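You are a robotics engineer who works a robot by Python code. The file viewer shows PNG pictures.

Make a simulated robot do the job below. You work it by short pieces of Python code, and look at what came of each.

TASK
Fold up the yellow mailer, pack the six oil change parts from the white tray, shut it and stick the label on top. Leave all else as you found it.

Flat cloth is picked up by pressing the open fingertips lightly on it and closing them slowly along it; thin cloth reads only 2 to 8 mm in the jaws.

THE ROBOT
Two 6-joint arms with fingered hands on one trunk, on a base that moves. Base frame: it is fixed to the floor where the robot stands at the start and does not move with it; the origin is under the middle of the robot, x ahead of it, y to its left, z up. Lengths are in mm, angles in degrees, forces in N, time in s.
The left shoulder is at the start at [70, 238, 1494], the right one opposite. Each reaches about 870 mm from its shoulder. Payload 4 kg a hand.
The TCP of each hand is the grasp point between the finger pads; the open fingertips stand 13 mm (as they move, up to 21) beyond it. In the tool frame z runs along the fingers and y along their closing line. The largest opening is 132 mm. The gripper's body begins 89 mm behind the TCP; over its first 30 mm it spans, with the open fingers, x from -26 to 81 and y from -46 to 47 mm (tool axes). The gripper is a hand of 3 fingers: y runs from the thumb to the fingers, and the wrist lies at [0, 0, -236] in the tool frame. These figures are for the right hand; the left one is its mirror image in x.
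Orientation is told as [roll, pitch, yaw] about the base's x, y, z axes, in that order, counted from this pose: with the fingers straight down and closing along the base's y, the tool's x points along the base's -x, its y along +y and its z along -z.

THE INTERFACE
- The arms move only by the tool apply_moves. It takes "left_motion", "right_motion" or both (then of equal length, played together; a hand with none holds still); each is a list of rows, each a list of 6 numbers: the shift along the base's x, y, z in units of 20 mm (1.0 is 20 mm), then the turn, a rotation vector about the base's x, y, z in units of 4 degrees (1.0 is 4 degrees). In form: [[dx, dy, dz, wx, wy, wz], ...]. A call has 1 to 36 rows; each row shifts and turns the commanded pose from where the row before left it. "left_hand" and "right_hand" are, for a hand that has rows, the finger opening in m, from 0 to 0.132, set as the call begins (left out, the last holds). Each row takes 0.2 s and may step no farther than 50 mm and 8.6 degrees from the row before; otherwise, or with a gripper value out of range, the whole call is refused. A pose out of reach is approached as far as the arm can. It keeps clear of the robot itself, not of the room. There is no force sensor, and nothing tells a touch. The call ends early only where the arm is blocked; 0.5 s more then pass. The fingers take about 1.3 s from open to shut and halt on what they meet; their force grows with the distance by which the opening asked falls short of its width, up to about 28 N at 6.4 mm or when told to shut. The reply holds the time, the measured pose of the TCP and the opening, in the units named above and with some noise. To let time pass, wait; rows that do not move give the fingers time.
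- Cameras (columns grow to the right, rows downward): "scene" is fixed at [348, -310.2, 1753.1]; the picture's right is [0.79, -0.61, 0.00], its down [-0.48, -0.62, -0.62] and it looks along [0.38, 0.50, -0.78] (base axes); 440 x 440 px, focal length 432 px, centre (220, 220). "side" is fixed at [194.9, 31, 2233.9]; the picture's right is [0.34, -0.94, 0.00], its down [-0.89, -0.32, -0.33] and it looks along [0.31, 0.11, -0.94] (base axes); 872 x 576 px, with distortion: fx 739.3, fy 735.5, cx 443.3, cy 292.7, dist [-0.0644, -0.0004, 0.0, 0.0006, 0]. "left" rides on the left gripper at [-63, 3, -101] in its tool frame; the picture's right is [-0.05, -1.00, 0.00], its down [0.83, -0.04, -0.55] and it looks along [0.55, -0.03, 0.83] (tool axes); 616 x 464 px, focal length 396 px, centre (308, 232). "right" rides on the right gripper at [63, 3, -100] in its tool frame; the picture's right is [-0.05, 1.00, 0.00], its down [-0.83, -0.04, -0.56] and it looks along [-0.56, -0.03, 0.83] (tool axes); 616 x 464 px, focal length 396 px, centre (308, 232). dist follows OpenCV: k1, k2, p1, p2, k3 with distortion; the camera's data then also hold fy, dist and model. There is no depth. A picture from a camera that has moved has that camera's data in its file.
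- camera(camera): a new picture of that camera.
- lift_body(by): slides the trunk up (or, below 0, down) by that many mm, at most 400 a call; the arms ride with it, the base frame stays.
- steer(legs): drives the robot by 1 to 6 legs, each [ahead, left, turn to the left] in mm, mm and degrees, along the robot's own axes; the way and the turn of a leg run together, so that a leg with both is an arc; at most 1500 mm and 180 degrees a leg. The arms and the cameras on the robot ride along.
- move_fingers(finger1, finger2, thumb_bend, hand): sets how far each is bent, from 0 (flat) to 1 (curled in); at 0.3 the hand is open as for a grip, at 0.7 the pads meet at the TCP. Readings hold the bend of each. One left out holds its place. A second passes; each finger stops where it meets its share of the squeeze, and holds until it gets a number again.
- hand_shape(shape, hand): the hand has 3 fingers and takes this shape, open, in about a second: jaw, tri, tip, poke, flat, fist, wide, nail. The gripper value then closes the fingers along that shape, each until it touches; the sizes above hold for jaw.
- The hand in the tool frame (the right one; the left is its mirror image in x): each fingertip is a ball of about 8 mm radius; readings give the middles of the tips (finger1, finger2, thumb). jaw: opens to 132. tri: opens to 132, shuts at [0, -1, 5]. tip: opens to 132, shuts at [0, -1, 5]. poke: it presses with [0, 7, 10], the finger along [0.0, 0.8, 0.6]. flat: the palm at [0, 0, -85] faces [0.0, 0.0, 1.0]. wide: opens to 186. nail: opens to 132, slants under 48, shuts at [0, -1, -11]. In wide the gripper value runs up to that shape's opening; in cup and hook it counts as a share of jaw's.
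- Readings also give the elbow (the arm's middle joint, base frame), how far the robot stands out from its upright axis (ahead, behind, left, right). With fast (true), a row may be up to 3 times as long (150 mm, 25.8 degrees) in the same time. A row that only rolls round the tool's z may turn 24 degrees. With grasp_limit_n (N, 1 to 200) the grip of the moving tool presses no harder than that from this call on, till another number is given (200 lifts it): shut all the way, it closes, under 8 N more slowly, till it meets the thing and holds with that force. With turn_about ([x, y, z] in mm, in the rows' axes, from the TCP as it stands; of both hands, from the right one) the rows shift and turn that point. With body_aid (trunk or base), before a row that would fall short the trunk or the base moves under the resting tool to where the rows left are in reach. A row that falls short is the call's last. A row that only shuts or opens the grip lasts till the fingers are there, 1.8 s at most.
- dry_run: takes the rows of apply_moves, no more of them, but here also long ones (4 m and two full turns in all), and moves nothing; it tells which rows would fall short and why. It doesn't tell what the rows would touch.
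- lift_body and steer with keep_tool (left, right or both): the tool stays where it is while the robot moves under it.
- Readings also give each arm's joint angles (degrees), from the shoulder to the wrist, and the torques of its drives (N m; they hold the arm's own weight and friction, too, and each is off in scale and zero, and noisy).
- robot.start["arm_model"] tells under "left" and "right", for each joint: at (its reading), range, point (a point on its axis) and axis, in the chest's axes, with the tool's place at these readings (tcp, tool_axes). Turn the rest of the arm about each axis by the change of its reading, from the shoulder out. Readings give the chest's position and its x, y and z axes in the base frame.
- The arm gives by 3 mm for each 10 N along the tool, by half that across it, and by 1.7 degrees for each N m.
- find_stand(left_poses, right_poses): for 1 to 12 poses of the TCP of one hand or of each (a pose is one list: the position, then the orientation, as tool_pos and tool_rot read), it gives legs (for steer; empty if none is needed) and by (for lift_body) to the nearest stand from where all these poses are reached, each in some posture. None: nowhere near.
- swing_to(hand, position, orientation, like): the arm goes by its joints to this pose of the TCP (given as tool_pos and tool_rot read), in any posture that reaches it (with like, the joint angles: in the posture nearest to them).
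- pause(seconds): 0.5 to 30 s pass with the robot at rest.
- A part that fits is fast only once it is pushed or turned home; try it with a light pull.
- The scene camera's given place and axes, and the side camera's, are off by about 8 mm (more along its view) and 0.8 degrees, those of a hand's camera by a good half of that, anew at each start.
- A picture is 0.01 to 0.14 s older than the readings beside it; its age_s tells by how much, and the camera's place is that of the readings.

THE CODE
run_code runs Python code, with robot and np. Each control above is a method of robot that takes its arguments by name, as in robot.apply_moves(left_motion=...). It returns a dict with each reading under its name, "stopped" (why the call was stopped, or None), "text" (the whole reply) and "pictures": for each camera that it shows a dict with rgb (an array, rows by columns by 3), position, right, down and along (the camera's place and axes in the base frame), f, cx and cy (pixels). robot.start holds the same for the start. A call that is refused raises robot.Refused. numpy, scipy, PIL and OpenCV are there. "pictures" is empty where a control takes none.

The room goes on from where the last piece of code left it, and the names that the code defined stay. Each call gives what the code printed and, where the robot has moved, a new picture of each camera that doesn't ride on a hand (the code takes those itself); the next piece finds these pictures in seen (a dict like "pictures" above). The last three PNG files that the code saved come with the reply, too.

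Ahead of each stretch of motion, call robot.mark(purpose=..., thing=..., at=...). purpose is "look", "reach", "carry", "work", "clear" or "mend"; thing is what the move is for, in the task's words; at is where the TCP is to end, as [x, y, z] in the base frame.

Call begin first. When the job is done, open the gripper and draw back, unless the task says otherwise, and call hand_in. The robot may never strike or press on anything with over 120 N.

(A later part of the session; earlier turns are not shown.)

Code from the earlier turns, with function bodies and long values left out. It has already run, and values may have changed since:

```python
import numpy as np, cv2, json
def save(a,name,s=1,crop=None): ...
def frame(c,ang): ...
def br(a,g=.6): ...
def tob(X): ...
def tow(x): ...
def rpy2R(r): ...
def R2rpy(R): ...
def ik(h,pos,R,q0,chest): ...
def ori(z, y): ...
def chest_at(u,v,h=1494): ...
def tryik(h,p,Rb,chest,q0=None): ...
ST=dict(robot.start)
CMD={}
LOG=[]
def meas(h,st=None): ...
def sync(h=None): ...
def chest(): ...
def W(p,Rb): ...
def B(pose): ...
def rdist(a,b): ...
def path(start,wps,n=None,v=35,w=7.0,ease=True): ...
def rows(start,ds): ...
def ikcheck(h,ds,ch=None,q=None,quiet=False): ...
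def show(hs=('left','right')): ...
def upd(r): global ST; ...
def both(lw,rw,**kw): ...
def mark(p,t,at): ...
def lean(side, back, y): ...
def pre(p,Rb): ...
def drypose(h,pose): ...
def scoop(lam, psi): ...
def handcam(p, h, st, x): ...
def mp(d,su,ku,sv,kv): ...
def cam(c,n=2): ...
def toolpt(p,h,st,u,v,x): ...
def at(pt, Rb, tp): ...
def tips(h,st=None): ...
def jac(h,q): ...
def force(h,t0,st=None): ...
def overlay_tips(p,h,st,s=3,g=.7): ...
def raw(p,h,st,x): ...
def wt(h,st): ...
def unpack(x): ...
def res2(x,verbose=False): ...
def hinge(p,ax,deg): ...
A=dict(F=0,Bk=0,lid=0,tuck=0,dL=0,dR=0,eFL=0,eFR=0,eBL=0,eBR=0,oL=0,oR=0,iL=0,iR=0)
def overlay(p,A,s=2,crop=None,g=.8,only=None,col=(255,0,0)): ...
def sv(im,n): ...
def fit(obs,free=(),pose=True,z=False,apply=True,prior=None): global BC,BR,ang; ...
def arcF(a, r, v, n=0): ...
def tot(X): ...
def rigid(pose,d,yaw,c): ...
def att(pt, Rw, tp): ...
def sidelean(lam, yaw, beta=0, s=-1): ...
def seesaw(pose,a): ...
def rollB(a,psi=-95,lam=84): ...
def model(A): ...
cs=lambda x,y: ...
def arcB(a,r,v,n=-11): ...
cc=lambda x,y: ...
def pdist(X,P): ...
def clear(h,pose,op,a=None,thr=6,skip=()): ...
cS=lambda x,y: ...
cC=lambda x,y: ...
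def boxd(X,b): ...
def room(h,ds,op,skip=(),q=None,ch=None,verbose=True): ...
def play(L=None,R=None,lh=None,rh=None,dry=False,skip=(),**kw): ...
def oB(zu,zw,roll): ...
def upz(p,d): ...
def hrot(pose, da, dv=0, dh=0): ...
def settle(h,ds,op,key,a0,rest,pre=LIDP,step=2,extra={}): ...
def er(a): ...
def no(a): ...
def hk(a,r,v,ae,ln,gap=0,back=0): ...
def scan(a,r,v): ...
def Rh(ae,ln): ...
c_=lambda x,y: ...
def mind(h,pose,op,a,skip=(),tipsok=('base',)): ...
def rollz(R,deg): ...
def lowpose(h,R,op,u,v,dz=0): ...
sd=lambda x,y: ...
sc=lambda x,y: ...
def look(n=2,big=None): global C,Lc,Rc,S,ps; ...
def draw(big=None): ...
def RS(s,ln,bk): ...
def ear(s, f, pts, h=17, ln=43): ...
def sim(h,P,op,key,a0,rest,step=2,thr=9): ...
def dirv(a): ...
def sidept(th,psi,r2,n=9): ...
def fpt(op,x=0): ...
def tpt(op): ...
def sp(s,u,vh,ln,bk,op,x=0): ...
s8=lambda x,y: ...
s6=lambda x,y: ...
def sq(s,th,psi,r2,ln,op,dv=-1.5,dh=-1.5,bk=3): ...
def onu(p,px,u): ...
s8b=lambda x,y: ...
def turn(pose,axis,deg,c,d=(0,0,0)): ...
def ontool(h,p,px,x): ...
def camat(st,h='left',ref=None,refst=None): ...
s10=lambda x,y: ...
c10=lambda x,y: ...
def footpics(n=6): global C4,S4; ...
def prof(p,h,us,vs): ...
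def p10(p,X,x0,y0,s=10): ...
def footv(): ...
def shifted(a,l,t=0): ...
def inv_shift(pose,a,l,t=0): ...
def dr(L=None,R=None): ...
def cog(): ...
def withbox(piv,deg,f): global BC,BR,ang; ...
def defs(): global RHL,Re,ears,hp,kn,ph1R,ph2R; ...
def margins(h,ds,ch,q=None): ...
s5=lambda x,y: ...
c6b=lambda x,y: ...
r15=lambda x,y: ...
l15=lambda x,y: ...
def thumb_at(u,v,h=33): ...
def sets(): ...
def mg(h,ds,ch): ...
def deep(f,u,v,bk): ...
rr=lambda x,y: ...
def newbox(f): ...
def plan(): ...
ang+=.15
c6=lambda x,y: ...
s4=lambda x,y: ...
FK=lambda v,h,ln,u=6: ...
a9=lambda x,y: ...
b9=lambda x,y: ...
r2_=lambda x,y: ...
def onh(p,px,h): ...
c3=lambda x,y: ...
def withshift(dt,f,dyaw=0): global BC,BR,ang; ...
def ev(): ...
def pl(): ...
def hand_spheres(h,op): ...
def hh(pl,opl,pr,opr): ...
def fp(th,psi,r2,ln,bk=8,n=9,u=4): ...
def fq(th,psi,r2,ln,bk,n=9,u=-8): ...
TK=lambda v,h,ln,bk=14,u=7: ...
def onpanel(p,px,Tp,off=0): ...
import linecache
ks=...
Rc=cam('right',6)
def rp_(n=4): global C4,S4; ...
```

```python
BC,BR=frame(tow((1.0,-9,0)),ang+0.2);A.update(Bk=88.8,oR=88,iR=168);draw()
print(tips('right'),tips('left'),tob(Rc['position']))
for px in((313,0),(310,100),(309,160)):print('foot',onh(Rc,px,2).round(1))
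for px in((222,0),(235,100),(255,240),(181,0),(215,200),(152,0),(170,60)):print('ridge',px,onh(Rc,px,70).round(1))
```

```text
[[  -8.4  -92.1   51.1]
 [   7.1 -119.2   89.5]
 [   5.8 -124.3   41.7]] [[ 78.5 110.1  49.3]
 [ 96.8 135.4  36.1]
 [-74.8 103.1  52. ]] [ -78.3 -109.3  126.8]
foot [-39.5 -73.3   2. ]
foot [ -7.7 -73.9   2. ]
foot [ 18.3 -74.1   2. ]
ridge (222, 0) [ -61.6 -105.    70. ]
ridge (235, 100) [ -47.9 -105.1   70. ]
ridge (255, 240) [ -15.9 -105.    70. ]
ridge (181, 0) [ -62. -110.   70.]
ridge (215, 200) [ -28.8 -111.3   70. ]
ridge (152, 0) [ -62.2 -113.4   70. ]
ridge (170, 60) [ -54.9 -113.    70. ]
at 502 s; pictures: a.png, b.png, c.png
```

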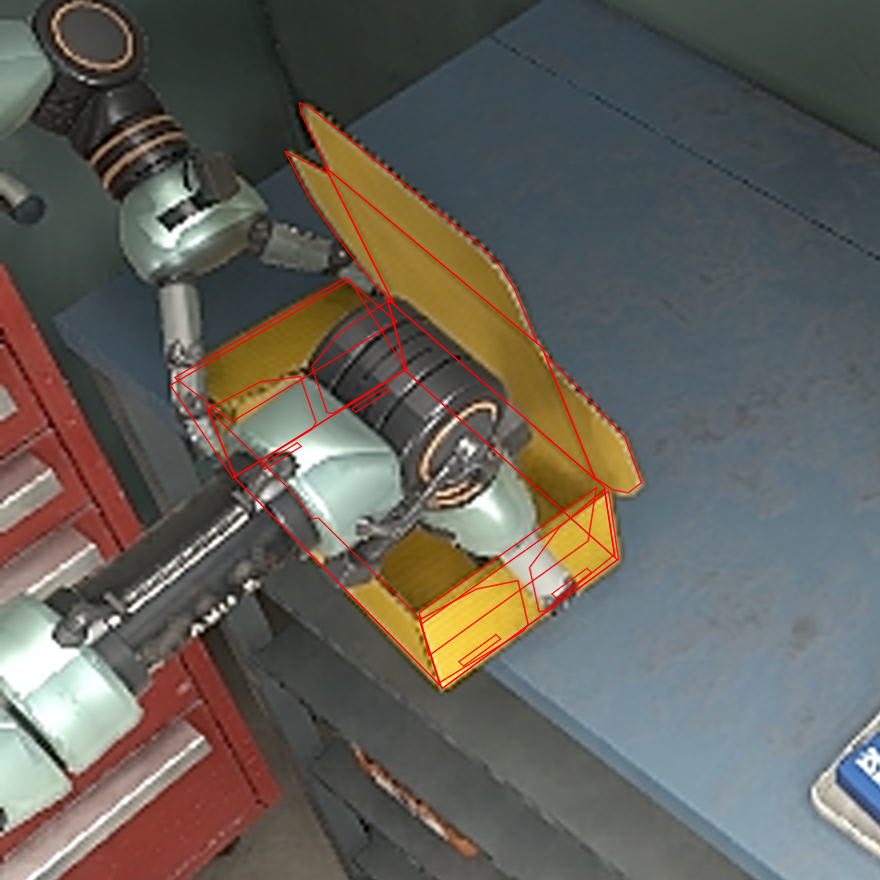

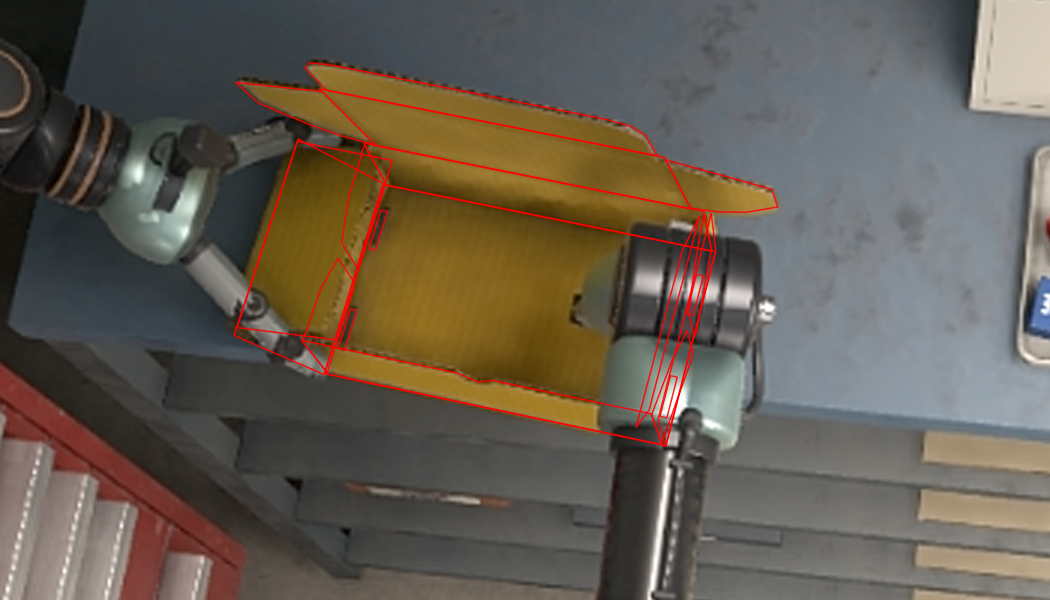

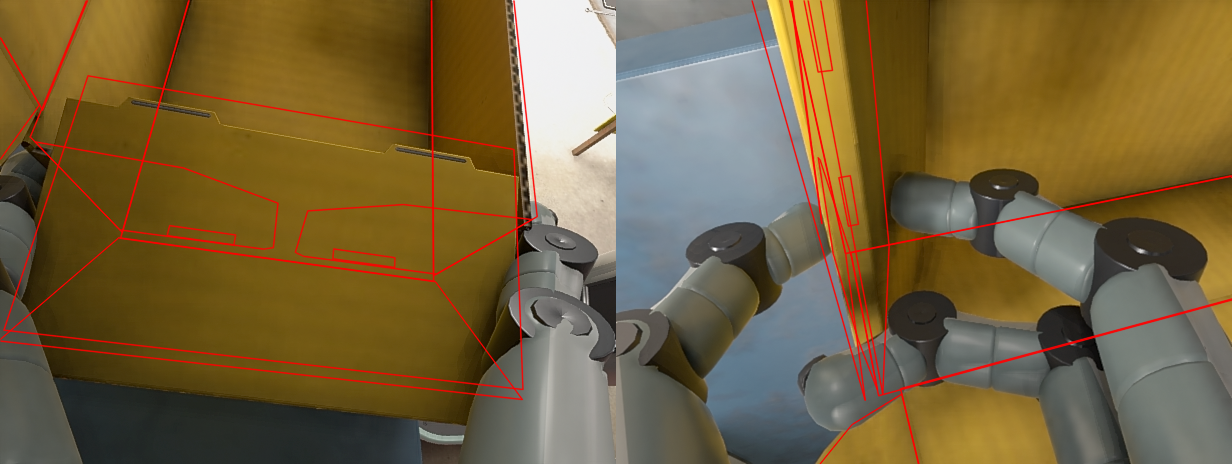

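```python
print(len(LOG),LOG[-1].keys())
last=None
for i,l in enumerate(LOG):
    if i<len(LOG)-75: continue
    try:
        t=l.get('time')
        lf=np.array(l['left_fingertips']).round(0).astype(int);rf=np.array(l['right_fingertips']).round(0).astype(int)
        print(i,round(t,1),'L',l['left_shape'],l.get('left_bend'),lf[:,1:].tolist(),'R',l['right_shape'],l.get('right_bend'),rf[:,1:].tolist())
    except Exception as e:print(i,e)
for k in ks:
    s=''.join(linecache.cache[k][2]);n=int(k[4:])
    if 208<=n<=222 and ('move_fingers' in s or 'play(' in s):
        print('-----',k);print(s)
```

```text
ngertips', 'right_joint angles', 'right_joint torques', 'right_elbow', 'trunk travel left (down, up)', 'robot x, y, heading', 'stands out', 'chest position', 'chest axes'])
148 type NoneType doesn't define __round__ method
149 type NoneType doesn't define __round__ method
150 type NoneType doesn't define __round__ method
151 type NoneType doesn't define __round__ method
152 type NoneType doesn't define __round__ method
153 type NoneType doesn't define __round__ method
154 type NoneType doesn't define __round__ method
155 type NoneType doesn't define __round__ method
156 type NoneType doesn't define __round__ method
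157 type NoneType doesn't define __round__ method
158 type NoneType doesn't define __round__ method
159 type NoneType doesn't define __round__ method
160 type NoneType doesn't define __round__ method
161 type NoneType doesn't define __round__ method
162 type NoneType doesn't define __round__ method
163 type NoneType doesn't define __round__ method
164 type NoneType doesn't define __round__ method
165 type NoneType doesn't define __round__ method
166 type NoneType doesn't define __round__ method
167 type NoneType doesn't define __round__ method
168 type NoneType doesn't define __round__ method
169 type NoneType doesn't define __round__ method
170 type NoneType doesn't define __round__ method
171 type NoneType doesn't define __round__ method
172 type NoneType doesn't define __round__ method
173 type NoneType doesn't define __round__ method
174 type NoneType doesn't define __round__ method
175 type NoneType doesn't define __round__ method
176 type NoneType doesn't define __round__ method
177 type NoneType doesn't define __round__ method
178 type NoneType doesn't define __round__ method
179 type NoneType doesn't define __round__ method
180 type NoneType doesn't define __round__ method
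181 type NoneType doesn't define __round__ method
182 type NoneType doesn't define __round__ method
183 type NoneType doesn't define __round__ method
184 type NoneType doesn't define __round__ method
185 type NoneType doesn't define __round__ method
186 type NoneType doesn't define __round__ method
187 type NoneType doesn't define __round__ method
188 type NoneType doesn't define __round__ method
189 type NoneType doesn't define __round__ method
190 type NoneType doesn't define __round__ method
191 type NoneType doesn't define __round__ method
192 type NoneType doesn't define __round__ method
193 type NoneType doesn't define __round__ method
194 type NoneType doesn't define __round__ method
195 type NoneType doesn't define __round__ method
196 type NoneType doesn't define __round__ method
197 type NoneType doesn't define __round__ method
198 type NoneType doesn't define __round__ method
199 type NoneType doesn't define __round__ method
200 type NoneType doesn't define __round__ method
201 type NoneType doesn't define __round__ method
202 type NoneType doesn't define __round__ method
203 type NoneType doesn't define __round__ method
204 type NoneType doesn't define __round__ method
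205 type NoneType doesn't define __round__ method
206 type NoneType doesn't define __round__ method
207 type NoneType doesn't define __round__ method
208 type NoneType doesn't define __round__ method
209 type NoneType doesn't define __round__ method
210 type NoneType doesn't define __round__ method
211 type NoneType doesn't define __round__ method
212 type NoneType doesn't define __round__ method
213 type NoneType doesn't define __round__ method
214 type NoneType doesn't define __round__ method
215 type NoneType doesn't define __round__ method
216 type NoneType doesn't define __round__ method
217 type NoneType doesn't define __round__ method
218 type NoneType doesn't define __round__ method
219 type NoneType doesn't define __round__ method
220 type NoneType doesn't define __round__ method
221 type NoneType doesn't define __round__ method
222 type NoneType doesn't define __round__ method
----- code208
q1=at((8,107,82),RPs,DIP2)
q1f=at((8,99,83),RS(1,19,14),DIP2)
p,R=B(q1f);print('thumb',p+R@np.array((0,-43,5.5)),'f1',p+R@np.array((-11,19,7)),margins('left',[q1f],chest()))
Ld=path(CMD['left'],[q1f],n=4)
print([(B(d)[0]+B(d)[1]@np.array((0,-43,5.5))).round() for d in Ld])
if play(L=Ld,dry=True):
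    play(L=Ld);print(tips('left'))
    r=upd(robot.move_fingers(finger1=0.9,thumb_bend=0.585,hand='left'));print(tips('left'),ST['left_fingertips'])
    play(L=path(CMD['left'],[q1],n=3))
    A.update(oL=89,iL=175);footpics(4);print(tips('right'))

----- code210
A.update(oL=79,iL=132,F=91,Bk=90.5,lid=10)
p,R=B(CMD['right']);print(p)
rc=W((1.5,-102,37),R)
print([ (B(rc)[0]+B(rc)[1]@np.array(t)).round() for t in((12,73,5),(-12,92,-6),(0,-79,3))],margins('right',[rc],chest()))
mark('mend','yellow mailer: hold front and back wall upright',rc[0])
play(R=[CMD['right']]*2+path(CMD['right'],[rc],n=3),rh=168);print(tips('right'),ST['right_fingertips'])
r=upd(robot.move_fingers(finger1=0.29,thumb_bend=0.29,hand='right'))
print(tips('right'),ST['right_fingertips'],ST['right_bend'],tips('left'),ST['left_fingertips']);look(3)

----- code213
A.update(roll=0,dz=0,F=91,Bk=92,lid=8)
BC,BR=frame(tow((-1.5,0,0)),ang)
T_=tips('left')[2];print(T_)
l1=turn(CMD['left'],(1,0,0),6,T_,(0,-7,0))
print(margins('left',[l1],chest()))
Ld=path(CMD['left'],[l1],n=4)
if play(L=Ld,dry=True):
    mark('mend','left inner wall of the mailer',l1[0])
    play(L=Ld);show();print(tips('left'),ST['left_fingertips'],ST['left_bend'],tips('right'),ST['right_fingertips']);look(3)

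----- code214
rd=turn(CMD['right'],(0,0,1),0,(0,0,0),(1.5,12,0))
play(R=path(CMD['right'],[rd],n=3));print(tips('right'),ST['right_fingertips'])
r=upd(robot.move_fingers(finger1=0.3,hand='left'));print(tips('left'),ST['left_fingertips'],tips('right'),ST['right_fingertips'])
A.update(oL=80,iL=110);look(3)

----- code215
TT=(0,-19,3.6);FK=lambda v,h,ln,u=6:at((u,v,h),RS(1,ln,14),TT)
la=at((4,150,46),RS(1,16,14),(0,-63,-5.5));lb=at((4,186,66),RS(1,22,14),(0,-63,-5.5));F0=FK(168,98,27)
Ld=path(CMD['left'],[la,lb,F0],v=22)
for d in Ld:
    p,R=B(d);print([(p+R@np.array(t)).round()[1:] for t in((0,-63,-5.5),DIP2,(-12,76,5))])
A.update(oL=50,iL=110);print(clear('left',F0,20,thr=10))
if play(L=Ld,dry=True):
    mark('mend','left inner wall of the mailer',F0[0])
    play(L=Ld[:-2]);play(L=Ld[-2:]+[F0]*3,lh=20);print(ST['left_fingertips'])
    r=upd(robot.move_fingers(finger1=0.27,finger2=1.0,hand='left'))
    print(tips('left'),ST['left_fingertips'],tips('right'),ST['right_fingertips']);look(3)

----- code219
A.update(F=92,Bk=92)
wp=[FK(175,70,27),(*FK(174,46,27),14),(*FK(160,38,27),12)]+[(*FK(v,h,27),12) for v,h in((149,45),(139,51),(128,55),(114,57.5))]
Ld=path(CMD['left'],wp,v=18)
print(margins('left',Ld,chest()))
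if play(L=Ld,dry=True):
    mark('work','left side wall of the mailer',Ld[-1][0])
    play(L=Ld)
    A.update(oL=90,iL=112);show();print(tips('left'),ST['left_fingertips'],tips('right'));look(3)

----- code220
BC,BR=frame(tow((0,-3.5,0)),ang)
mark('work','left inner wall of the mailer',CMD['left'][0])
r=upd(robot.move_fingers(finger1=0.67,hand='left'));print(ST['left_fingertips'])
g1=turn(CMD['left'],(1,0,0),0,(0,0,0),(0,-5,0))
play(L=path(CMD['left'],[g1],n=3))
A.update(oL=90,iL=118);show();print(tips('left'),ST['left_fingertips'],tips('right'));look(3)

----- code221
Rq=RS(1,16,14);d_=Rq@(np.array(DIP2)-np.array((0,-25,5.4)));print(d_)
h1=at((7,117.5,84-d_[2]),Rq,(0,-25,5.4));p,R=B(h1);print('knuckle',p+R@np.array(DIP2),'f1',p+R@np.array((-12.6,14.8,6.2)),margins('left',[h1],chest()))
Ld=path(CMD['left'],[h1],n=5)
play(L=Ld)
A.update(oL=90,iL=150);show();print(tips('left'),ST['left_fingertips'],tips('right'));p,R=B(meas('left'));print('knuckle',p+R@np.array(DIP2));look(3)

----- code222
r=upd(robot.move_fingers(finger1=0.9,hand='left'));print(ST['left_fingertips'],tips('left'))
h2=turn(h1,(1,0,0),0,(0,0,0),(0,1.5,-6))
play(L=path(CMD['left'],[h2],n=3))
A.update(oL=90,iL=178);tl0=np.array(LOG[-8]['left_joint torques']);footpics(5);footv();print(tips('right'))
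at 502 s; pictures: none, as the robot has not moved
```

```python
for i,l in enumerate(LOG):
    if i<len(LOG)-62: continue
    lf=np.array(l['left_fingertips']).round(0).astype(int);rf=np.array(l['right_fingertips']).round(0).astype(int)
    print(i,'L',l['left_shape'],l.get('left_bend'),lf[:,1:].tolist(),'R',l['right_shape'],l.get('right_bend'),rf[:,1:].tolist())
```

```text
161 L fingers [0.26, 1.0, 0.36] [[80, 3], [-20, -44], [-31, 4]] R fingers [0.31, 0.09, 0.17] [[72, 6], [96, -9], [-79, 2]]
162 L fingers [0.47, 1.0, 0.36] [[44, 12], [-22, -43], [-35, 5]] R fingers [0.31, 0.09, 0.17] [[72, 6], [96, -9], [-79, 2]]
163 L fingers [0.5, 1.0, 0.36] [[38, 11], [-22, -43], [-36, 6]] R fingers [0.31, 0.09, 0.17] [[71, 6], [96, -9], [-79, 2]]
164 L fingers [0.35, 1.0, 0.36] [[64, 9], [-22, -43], [-38, 5]] R fingers [0.31, 0.09, 0.17] [[71, 6], [96, -9], [-79, 2]]
165 L fingers [0.36, 1.0, 0.35] [[62, 10], [-22, -43], [-39, 6]] R fingers [0.31, 0.09, 0.17] [[71, 6], [96, -9], [-79, 2]]
166 L fingers [0.36, 1.0, 0.35] [[62, 10], [-22, -43], [-43, 6]] R fingers [0.31, 0.09, 0.17] [[72, 6], [96, -9], [-79, 2]]
167 L fingers [0.63, 1.0, 0.35] [[19, 7], [-22, -43], [-43, 6]] R fingers [0.31, 0.09, 0.17] [[72, 6], [96, -9], [-79, 2]]
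168 L fingers [0.61, 1.0, 0.36] [[22, 8], [-22, -43], [-40, 6]] R fingers [0.31, 0.09, 0.17] [[72, 6], [96, -9], [-79, 2]]
169 L fingers [0.65, 1.0, 0.38] [[16, 7], [-22, -43], [-46, 3]] R fingers [0.32, 0.09, 0.17] [[71, 6], [96, -9], [-79, 2]]
170 L fingers [0.67, 1.0, 0.39] [[11, 4], [-22, -43], [-50, 0]] R fingers [0.21, 0.09, 0.19] [[85, 1], [96, -9], [-75, 4]]
171 L fingers [0.71, 1.0, 0.42] [[6, 3], [-22, -43], [-55, -4]] R wide [0.13, 0.14, 0.0] [[92, -6], [91, -6], [-92, -8]]
172 L fingers [0.71, 1.0, 0.42] [[6, 3], [-22, -43], [-55, -4]] R fingers [0.28, 0.14, 0.18] [[77, 4], [91, -6], [-76, 3]]
173 L fingers [0.73, 1.0, 0.42] [[4, 0], [-22, -43], [-60, -5]] R fingers [0.28, 0.14, 0.19] [[76, 4], [91, -6], [-76, 3]]
174 L fingers [0.73, 1.0, 0.42] [[4, 0], [-22, -43], [-60, -5]] R fingers [0.27, 0.14, 0.18] [[77, 4], [91, -6], [-80, 2]]
175 L fingers [0.36, 1.0, 0.37] [[64, 8], [-22, -43], [-63, -6]] R fingers [0.29, 0.14, 0.18] [[75, 6], [91, -6], [-80, 2]]
176 L fingers [0.3, 1.0, 0.38] [[74, 5], [-22, -43], [-60, -5]] R fingers [0.25, 0.14, 0.19] [[79, 3], [91, -6], [-79, 3]]
177 L jaw [0.58, 0.64, 0.57] [[27, 5], [18, 5], [-31, 4]] R fingers [0.29, 0.14, 0.19] [[76, 4], [91, -6], [-77, 3]]
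178 L fingers [0.33, 0.86, 0.63] [[69, 6], [-18, -17], [-20, 4]] R fingers [0.29, 0.14, 0.19] [[76, 4], [91, -6], [-77, 3]]
179 L fingers [0.27, 1.0, 0.36] [[77, 4], [-22, -44], [-24, 4]] R fingers [0.28, 0.14, 0.19] [[76, 4], [91, -6], [-79, 3]]
180 L fingers [0.59, 1.0, 0.37] [[23, 10], [-22, -44], [-23, 5]] R fingers [0.28, 0.14, 0.19] [[76, 4], [91, -6], [-79, 3]]
181 L fingers [0.65, 1.0, 0.38] [[15, 6], [-22, -44], [-25, 5]] R fingers [0.28, 0.14, 0.18] [[78, 4], [91, -6], [-79, 3]]
182 L fingers [0.72, 1.0, 0.39] [[7, 0], [-22, -44], [-24, 4]] R fingers [0.28, 0.14, 0.18] [[78, 4], [91, -6], [-79, 3]]
183 L fingers [0.75, 1.0, 0.39] [[0, -2], [-22, -44], [-24, 4]] R fingers [0.28, 0.14, 0.18] [[78, 4], [91, -6], [-79, 3]]
184 L fingers [0.75, 1.0, 0.39] [[0, -3], [-22, -44], [-24, 4]] R fingers [0.28, 0.14, 0.18] [[78, 4], [91, -6], [-79, 3]]
185 L fingers [0.75, 1.0, 0.39] [[0, -3], [-23, -47], [-24, 4]] R fingers [0.27, 0.14, 0.18] [[78, 4], [91, -6], [-78, 3]]
186 L fingers [0.75, 1.0, 0.39] [[-1, -2], [-21, -46], [-24, 6]] R fingers [0.27, 0.14, 0.18] [[78, 4], [91, -6], [-79, 3]]
187 L fingers [0.56, 1.0, 0.39] [[31, 4], [-20, -47], [-35, 3]] R fingers [0.27, 0.14, 0.18] [[78, 4], [91, -6], [-79, 3]]
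188 L fingers [0.77, 1.0, 0.58] [[-2, -6], [-18, -45], [-24, 0]] R fingers [0.27, 0.14, 0.18] [[78, 4], [91, -6], [-79, 3]]
189 L fingers [0.78, 1.0, 0.57] [[-2, -9], [-22, -52], [-23, -3]] R fingers [0.28, 0.14, 0.18] [[78, 4], [91, -6], [-78, 2]]
190 L fingers [0.78, 1.0, 0.58] [[-2, -9], [-24, -53], [-23, -3]] R fingers [0.28, 0.14, 0.18] [[78, 4], [91, -6], [-78, 2]]
191 L fingers [0.68, 1.0, 0.59] [[14, 1], [-22, -52], [-19, -3]] R fingers [0.28, 0.14, 0.18] [[78, 4], [91, -6], [-78, 2]]
192 L fingers [0.69, 1.0, 0.6] [[13, 0], [-21, -44], [-16, -3]] R fingers [0.28, 0.14, 0.18] [[78, 4], [91, -6], [-80, 2]]
193 L fingers [0.57, 1.0, 0.42] [[29, 5], [-21, -44], [-37, 0]] R fingers [0.28, 0.14, 0.18] [[76, 4], [91, -6], [-79, 3]]
194 L fingers [0.57, 1.0, 0.42] [[29, 5], [-22, -44], [-36, -1]] R fingers [0.28, 0.14, 0.18] [[76, 4], [91, -6], [-78, 3]]
195 L jaw [0.71, 0.72, 0.54] [[4, 5], [4, 4], [-36, 4]] R fingers [0.29, 0.14, 0.19] [[75, 6], [91, -6], [-78, 3]]
196 L jaw [0.74, 0.77, 0.75] [[-1, 3], [-5, -1], [0, 0]] R fingers [0.28, 0.14, 0.19] [[75, 4], [91, -6], [-78, 2]]
197 L jaw [0.74, 0.77, 0.76] [[-1, 3], [-5, -1], [0, 0]] R wide [0.13, 0.12, 0.02] [[92, -7], [92, -7], [-93, -8]]
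198 L jaw [0.74, 0.77, 0.76] [[-1, 3], [-5, -1], [0, 0]] R wide [0.61, 0.61, 0.6] [[23, 4], [23, 5], [-23, 4]]
199 L jaw [0.74, 0.77, 0.76] [[-1, 3], [-5, -2], [0, 0]] R wide [0.61, 0.6, 0.6] [[23, 4], [24, 6], [-23, 4]]
200 L jaw [0.74, 0.77, 0.76] [[-1, 3], [-5, -2], [0, 0]] R wide [0.63, 0.62, 0.6] [[20, 4], [23, 5], [-23, 4]]
201 L jaw [0.74, 0.77, 0.76] [[-1, 3], [-5, -2], [0, 0]] R fingers [0.59, 0.71, 0.6] [[25, 7], [7, 2], [-23, 4]]
202 L jaw [0.74, 0.77, 0.76] [[-1, 3], [-5, -2], [0, 0]] R fingers [0.6, 0.71, 0.6] [[24, 7], [7, 2], [-25, 4]]
203 L jaw [0.74, 0.77, 0.76] [[-1, 3], [-5, -1], [0, 0]] R fingers [0.6, 0.71, 0.6] [[23, 6], [7, 2], [-25, 4]]
204 L jaw [0.74, 0.77, 0.76] [[-1, 3], [-5, -2], [0, 0]] R fingers [0.6, 0.88, 0.6] [[24, 7], [-21, -19], [-25, 4]]
205 L jaw [0.74, 0.77, 0.76] [[-1, 3], [-5, -2], [0, 0]] R fingers [0.59, 0.97, 0.39] [[27, 6], [-22, -39], [-25, 4]]
206 L jaw [0.74, 0.76, 0.75] [[-1, 3], [-5, 1], [0, 0]] R fingers [0.59, 0.97, 0.39] [[25, 6], [-22, -39], [-25, 4]]
207 L jaw [0.74, 0.76, 0.75] [[-1, 3], [-5, 1], [0, 0]] R fingers [0.59, 1.0, 0.39] [[25, 6], [-22, -44], [-24, 4]]
208 L jaw [0.74, 0.76, 0.75] [[-1, 3], [-5, 1], [0, 0]] R fingers [0.59, 1.0, 0.39] [[25, 6], [-22, -44], [-25, 3]]
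209 L jaw [0.73, 0.75, 0.75] [[2, 3], [-5, 1], [0, 0]] R fingers [0.59, 1.0, 0.39] [[25, 6], [-22, -44], [-25, 3]]
210 L jaw [0.74, 0.76, 0.75] [[-1, 4], [-5, 1], [0, 0]] R fingers [0.6, 1.0, 0.39] [[25, 6], [-22, -44], [-25, 3]]
211 L jaw [0.37, 0.37, 0.37] [[63, 5], [62, 6], [-65, 4]] R fingers [0.6, 1.0, 0.39] [[25, 6], [-22, -44], [-25, 3]]
212 L wide [0.04, 0.03, 0.0] [[99, -10], [102, -12], [-102, -15]] R fingers [0.6, 1.0, 0.39] [[25, 6], [-22, -44], [-25, 3]]
213 L wide [0.04, 0.02, 0.0] [[99, -10], [102, -14], [-102, -16]] R fingers [0.6, 1.0, 0.39] [[25, 6], [-22, -44], [-25, 3]]
214 L fingers [0.25, 0.04, 0.15] [[79, 3], [100, -11], [-78, 3]] R fingers [0.6, 1.0, 0.39] [[24, 7], [-22, -44], [-27, 4]]
215 L fingers [0.25, 0.04, 0.15] [[79, 3], [100, -11], [-77, 3]] R fingers [0.6, 1.0, 0.39] [[24, 7], [-22, -44], [-27, 4]]
216 L fingers [0.24, 0.03, 0.15] [[81, 2], [100, -12], [-76, 4]] R fingers [0.6, 1.0, 0.39] [[24, 7], [-22, -44], [-27, 4]]
217 L fingers [0.25, 0.03, 0.15] [[81, 2], [100, -12], [-76, 3]] R fingers [0.61, 1.0, 0.39] [[24, 6], [-22, -44], [-27, 4]]
218 L fingers [0.25, 0.03, 0.15] [[81, 2], [100, -12], [-76, 3]] R fingers [0.65, 1.0, 0.39] [[16, 5], [-22, -44], [-27, 4]]
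219 L fingers [0.25, 0.03, 0.15] [[81, 2], [100, -12], [-76, 3]] R fingers [0.7, 1.0, 0.39] [[8, 4], [-22, -44], [-27, 4]]
220 L fingers [0.25, 0.03, 0.15] [[81, 2], [100, -12], [-76, 3]] R fingers [0.73, 1.0, 0.39] [[4, 2], [-22, -44], [-27, 4]]
221 L fingers [0.25, 0.03, 0.15] [[81, 2], [100, -12], [-76, 3]] R fingers [0.73, 1.0, 0.39] [[2, 0], [-22, -44], [-27, 4]]
222 L fingers [0.26, 0.05, 0.16] [[79, 2], [100, -11], [-74, 5]] R fingers [0.77, 1.0, 0.43] [[-4, -4], [-22, -44], [-38, 0]]
at 502 s; pictures: none, as the robot has not moved
```

```python
mark('mend','right inner wall of the mailer',CMD['right'][0])
r=upd(robot.move_fingers(finger1=0.71,hand='right'));print(ST['right_fingertips'],ST['right_bend'],tips('right'))
show();print(tips('left'));look(2)
```

```text
[[12.7, 11.2, 7.2], [-12.0, -21.9, -43.5], [0.7, -38.4, -0.1]] [0.67, 1.0, 0.43] [[  -7.6  -74.    43.9]
 [   6.6 -119.    89.2]
 [   5.2 -123.8   41.3]]
left box pos [ -1.5 112.7  48. ] meas-cmd [ 0.1 -0.4  3.5] rot dev [ 0.3  0.3 -0.6] w 137.4 fingers q [20.4, -1.2, 0.0, 49.9, 52.9, -82.7, -12.5] tq [7.49, -0.71, -0.18, 3.77, -0.33, 0.56, -0.03]
right box pos [  3.7 -86.7  50.9] meas-cmd [ 0.5  0.3 -0.1] rot dev [0.2 0.2 0.1] w 36.7 fingers q [-3.5, -3.9, 0.0, 95.9, 9.6, -77.3, -86.8] tq [5.65, -0.11, -0.1, 5.37, -0.16, 0.19, -0.05]
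[[ 78.4 110.   49.2]
 [ 96.6 135.4  36. ]
 [-75.  103.   51.9]]
at 503 s; pictures: scene, side, a.png, b.png, c.png
```

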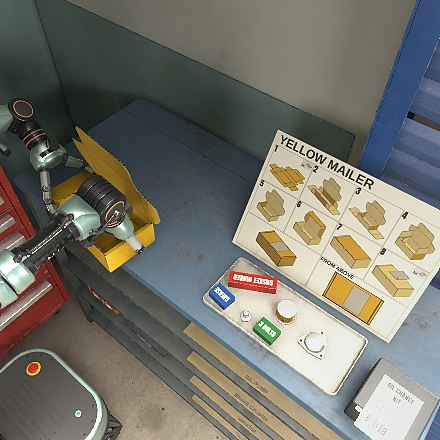

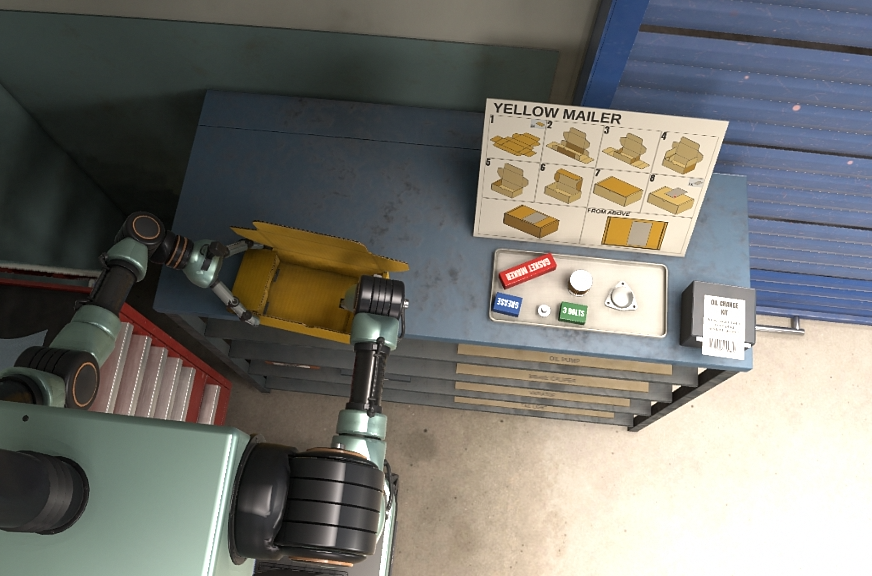

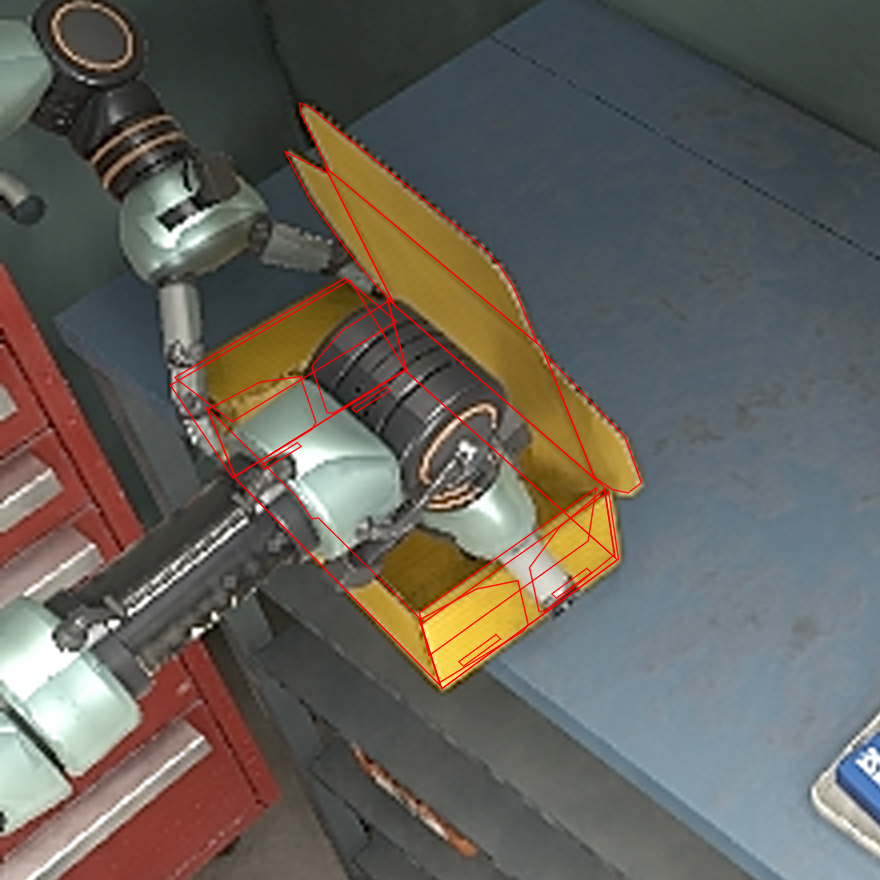

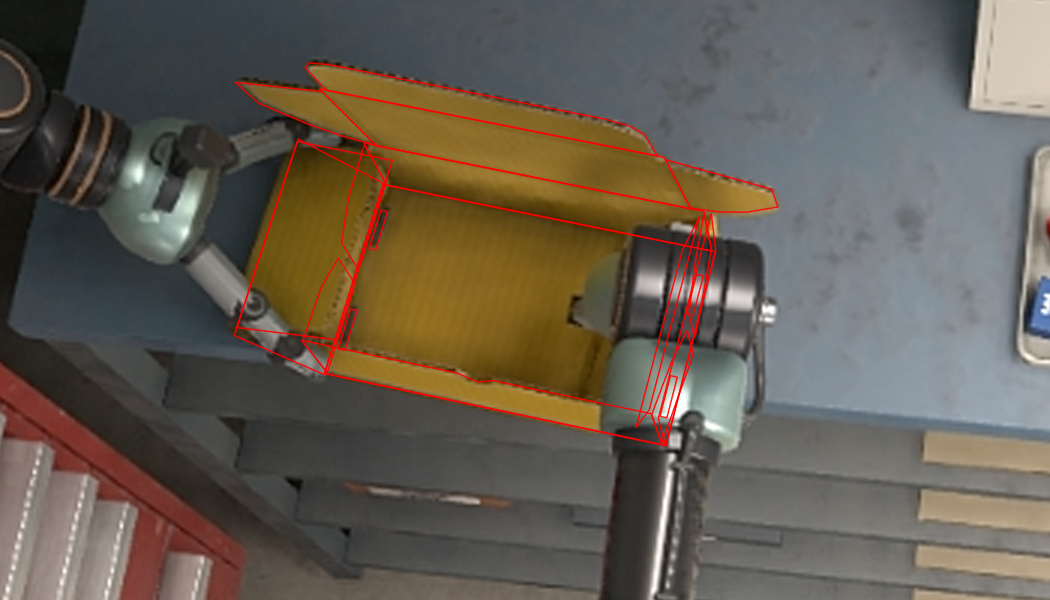

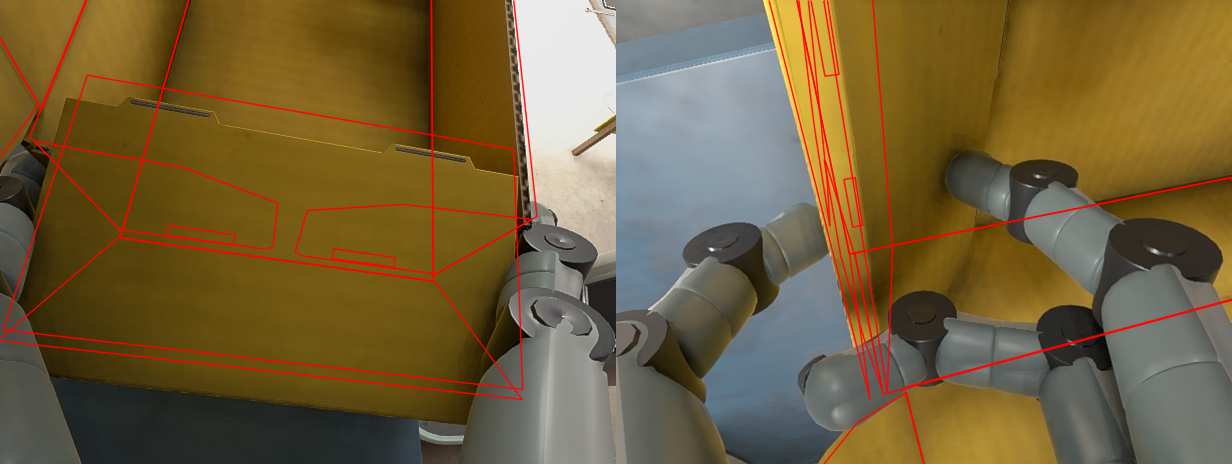

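```python
r=upd(robot.move_fingers(thumb_bend=0.595,hand='right'));print(ST['right_fingertips'],ST['right_bend'],tips('right'))
show();print(tips('left'));look(2)
```

```text
[[11.4, 10.1, 7.7], [-12.0, -21.9, -43.5], [0.1, -31.8, 0.2]] [0.68, 1.0, 0.44] [[  -6.4  -79.7   43.3]
 [   6.3 -123.5   89.3]
 [   5.4 -122.1   42.9]]
left box pos [ -1.5 112.7  47.9] meas-cmd [ 0.1 -0.4  3.4] rot dev [ 0.3  0.3 -0.6] w 137.5 fingers q [20.4, -1.1, 0.0, 49.9, 53.0, -82.7, -12.5] tq [8.23, -1.69, -0.09, 3.21, -0.14, 0.52, -0.06]
right box pos [  3.5 -91.4  50.8] meas-cmd [ 0.3 -4.4 -0.2] rot dev [-0.1  0.   0.2] w 28.3 fingers q [-3.5, -3.7, 0.0, 95.9, 9.5, -77.3, -86.8] tq [5.7, -3.72, -0.25, 5.35, 0.9, 0.08, -0.06]
[[ 78.4 110.   49.1]
 [ 96.6 135.4  35.9]
 [-75.  103.   51.8]]
at 504 s; pictures: scene, side, a.png, b.png, c.png
```

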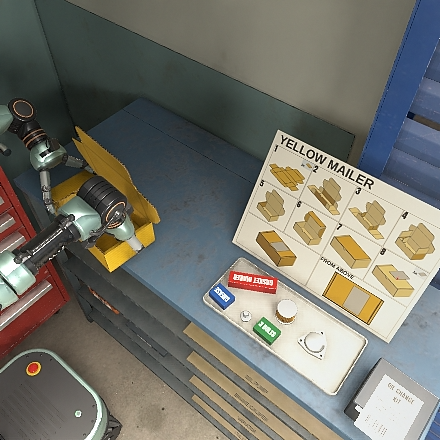

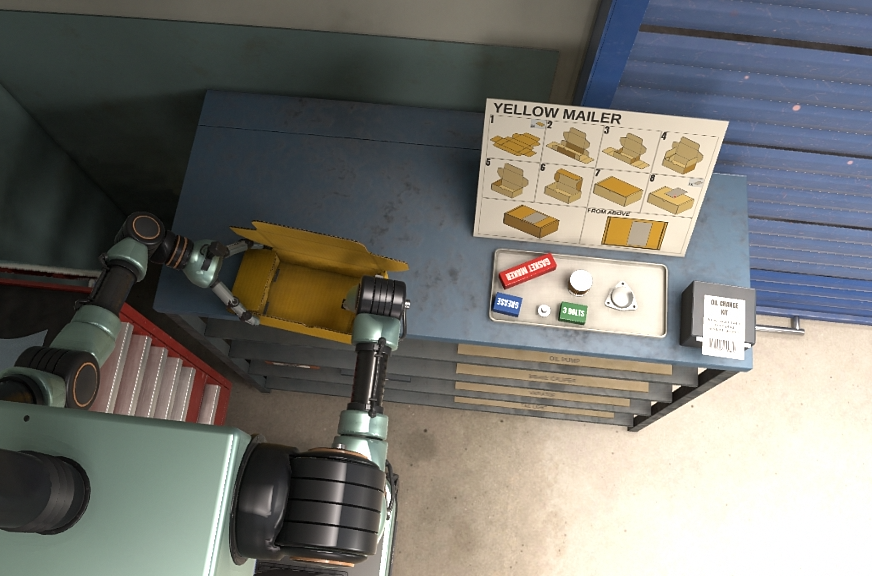

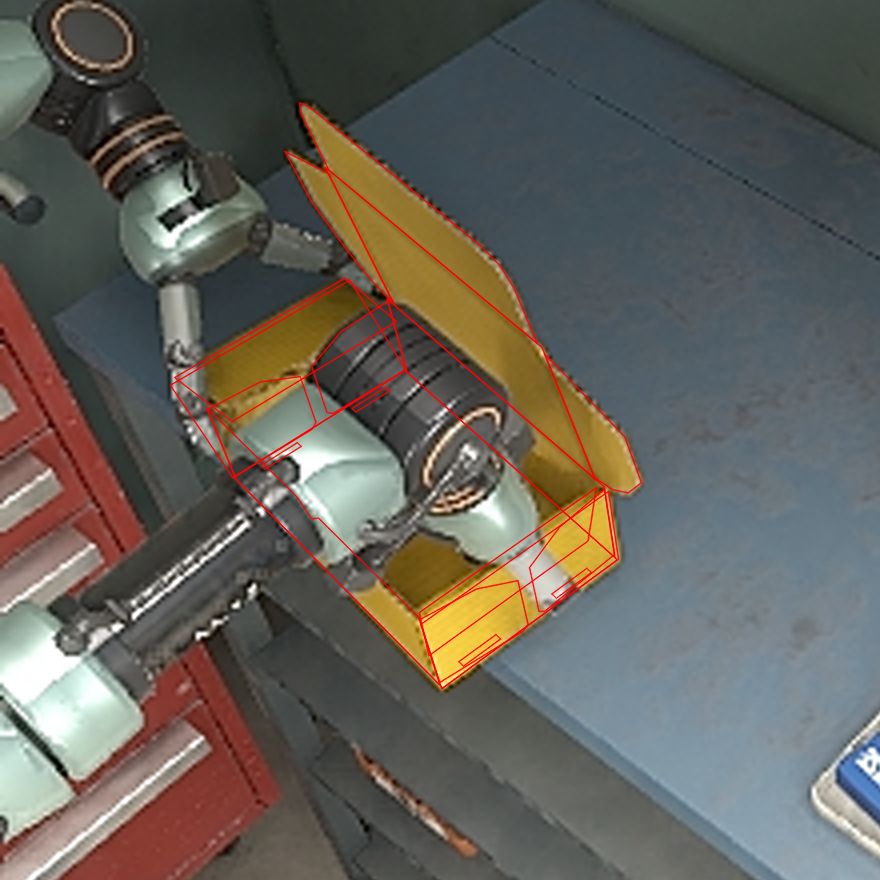

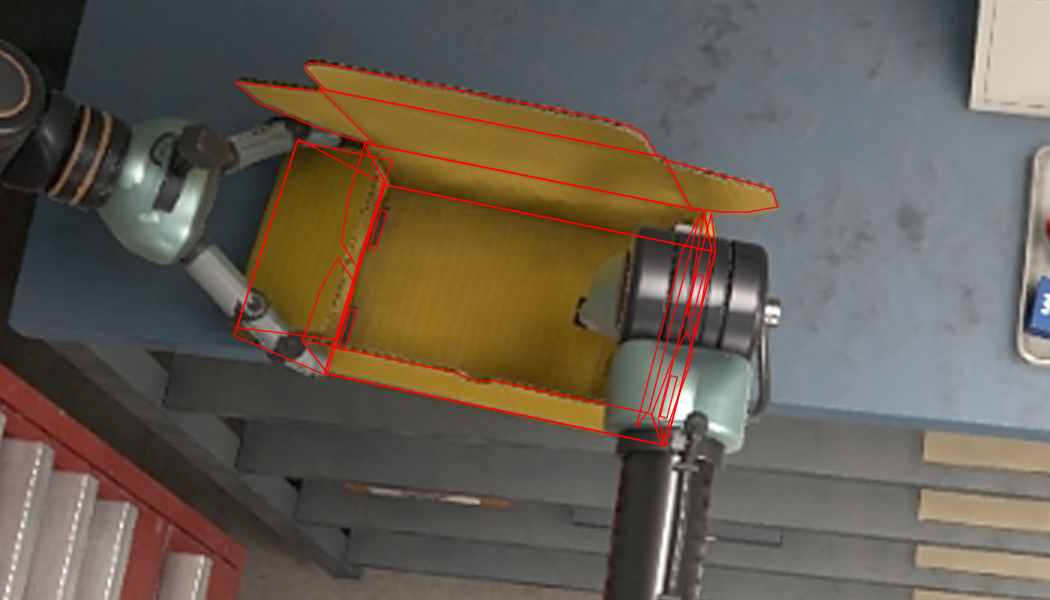

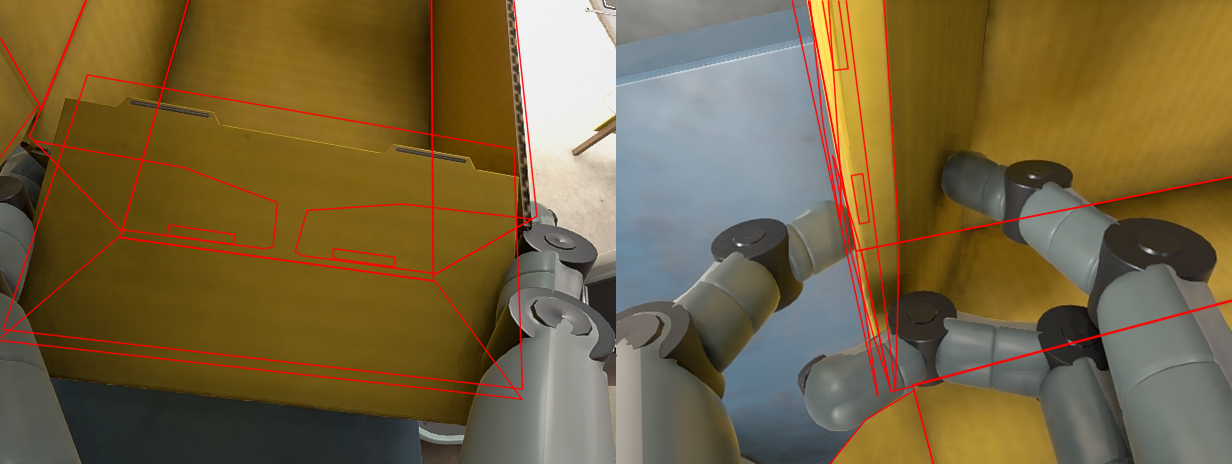

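```python
h1=turn(CMD['right'],(1,0,0),0,(0,0,0),(0,-6,-4.5))
mark('work','yellow mailer: press the right inner wall against the ears',h1[0])
print(margins('right',[h1],chest()))
play(R=path(CMD['right'],[h1],n=3));print(ST['right_fingertips'],tips('right'));show(('right',))
r=upd(robot.move_fingers(finger1=0.9,hand='right'))
rp_(2);print(tips('left'))
```

```text
[np.float64(6.2)]
[[11.4, 10.1, 7.7], [-12.0, -21.9, -43.5], [0.3, -27.6, -0.6]] [[  -6.4  -81.1   40.6]
 [   6.  -125.    86.5]
 [   4.6 -119.7   41.9]]
right box pos [  3.4 -92.9  48.1] meas-cmd [0.2 0.1 1.6] rot dev [ 0.  -0.1  0. ] w 25.5 fingers q [-3.6, -2.8, 0.0, 95.3, 10.6, -76.5, -86.9] tq [4.54, -1.27, -0.25, 4.21, 0.46, -0.12, -0.06]
right box pos [  3.1 -92.8  47.6] meas-cmd [-0.1  0.1  1.1] rot dev [ 0.  -0.1  0. ] w 21.8 fingers q [-3.6, -2.8, 0.0, 95.3, 10.5, -76.5, -86.9] tq [4.62, -1.74, 0.01, 4.62, 0.53, -0.29, -0.04]
[[  -8.1  -86.2   42.4]
 [   5.7 -125.    86. ]
 [   4.3 -119.7   41.4]] [0.71, 1.0, 0.45] [[12.1, 5.8, 3.9], [-12.0, -21.9, -43.5], [0.3, -27.6, -0.6]] [ 1.  -1.3  0.5]
knuckle [   7.7 -102.9   78.6]
[[ 78.4 109.9  49.2]
 [ 96.6 135.3  36. ]
 [-75.  102.9  51.9]]
at 506 s; pictures: scene, side, a.png, b.png, c.png
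```

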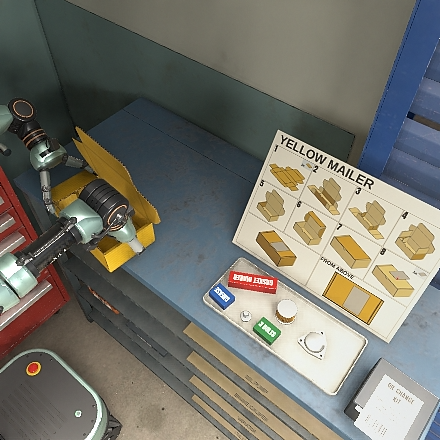

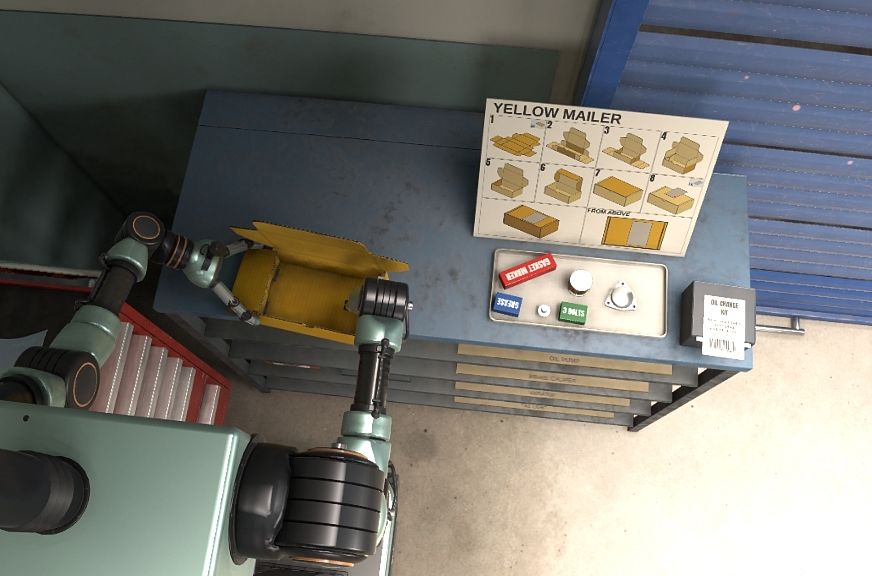

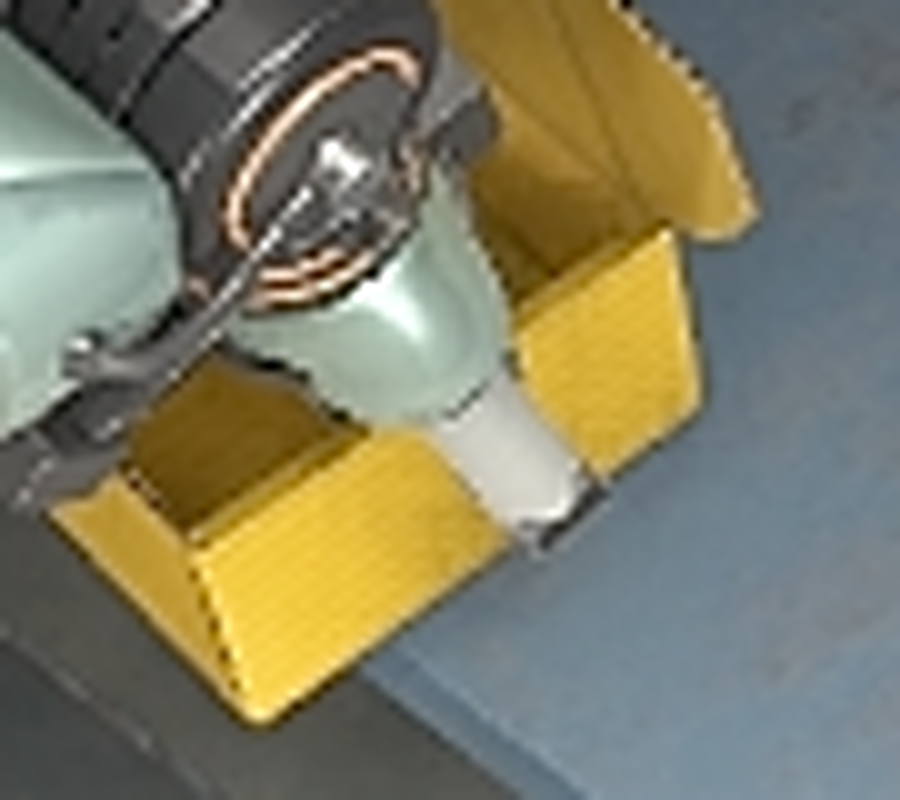

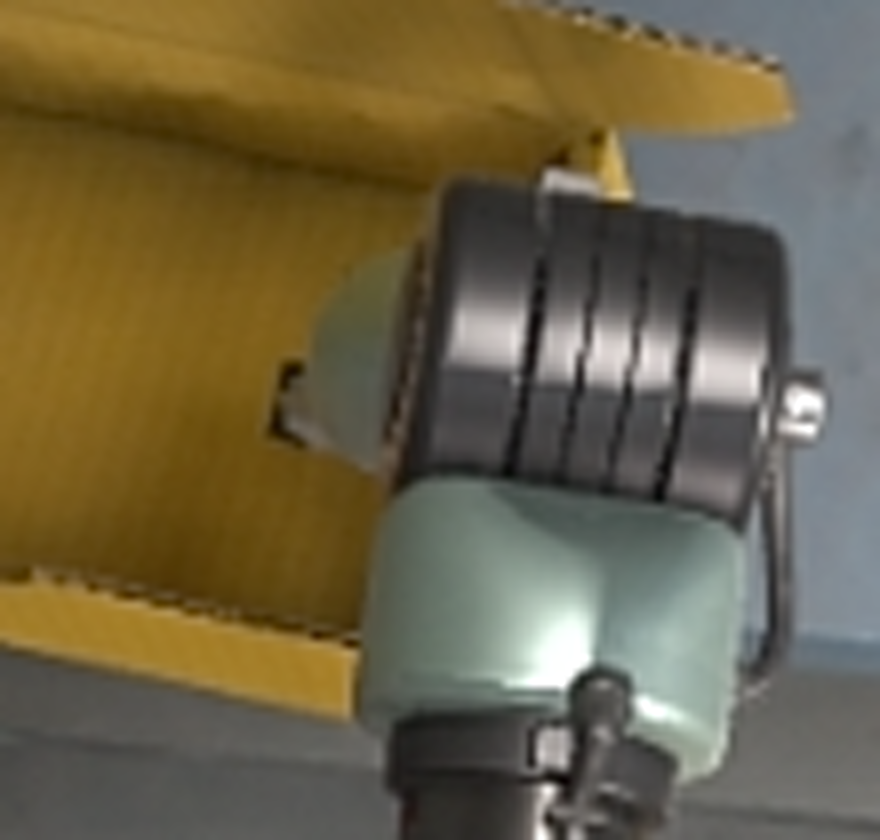

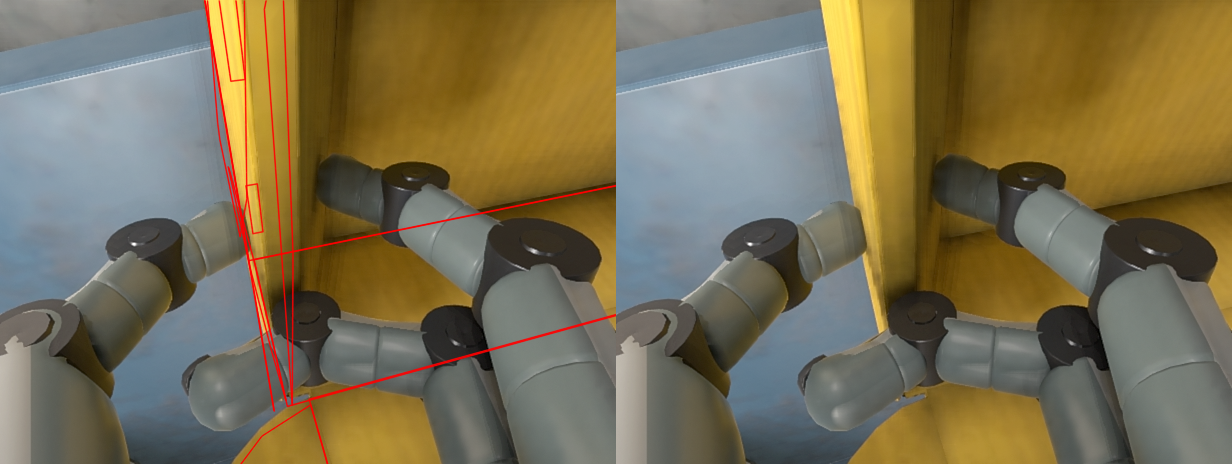

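```python
for i in range(3):
    y0=ST['right_fingertips'][0][1]
    r=upd(robot.move_fingers(finger1=0.9,hand='right'));print(ST['right_fingertips'],tips('right')[0])
    f=ST['right_fingertips']
    if f[0][1]-f[2][1]<26 or y0-f[0][1]<1.2:break
A.update(iR=175,oR=92);rp_(2)
```

```text
[[11.7, 3.9, 1.8], [-12.0, -21.9, -43.5], [0.3, -27.6, -0.6]] [ -6.8 -88.9  43.9]
[[12.7, 3.4, 0.8], [-12.0, -21.9, -43.5], [0.3, -27.6, -0.6]] [ -8.  -89.3  44.4]
right box pos [  4.3 -92.8  47.3] meas-cmd [1.1 0.2 0.8] rot dev [ 0.   0.1 -0.1] w 18.6 fingers q [-3.7, -2.9, 0.0, 95.3, 10.5, -76.5, -86.8] tq [5.02, -1.81, -0.17, 4.58, 0.25, -0.17, -0.06]
[[  -8.   -89.3   44.4]
 [   7.  -125.    85.7]
 [   5.4 -119.7   41.1]] [0.73, 1.0, 0.45] [[12.7, 3.4, 0.8], [-12.0, -21.9, -43.5], [0.3, -27.6, -0.6]] [ 0.1 -0.8  1.1]
knuckle [   9.  -102.8   78.3]
at 508 s; pictures: scene, side, a.png, b.png, c.png
```

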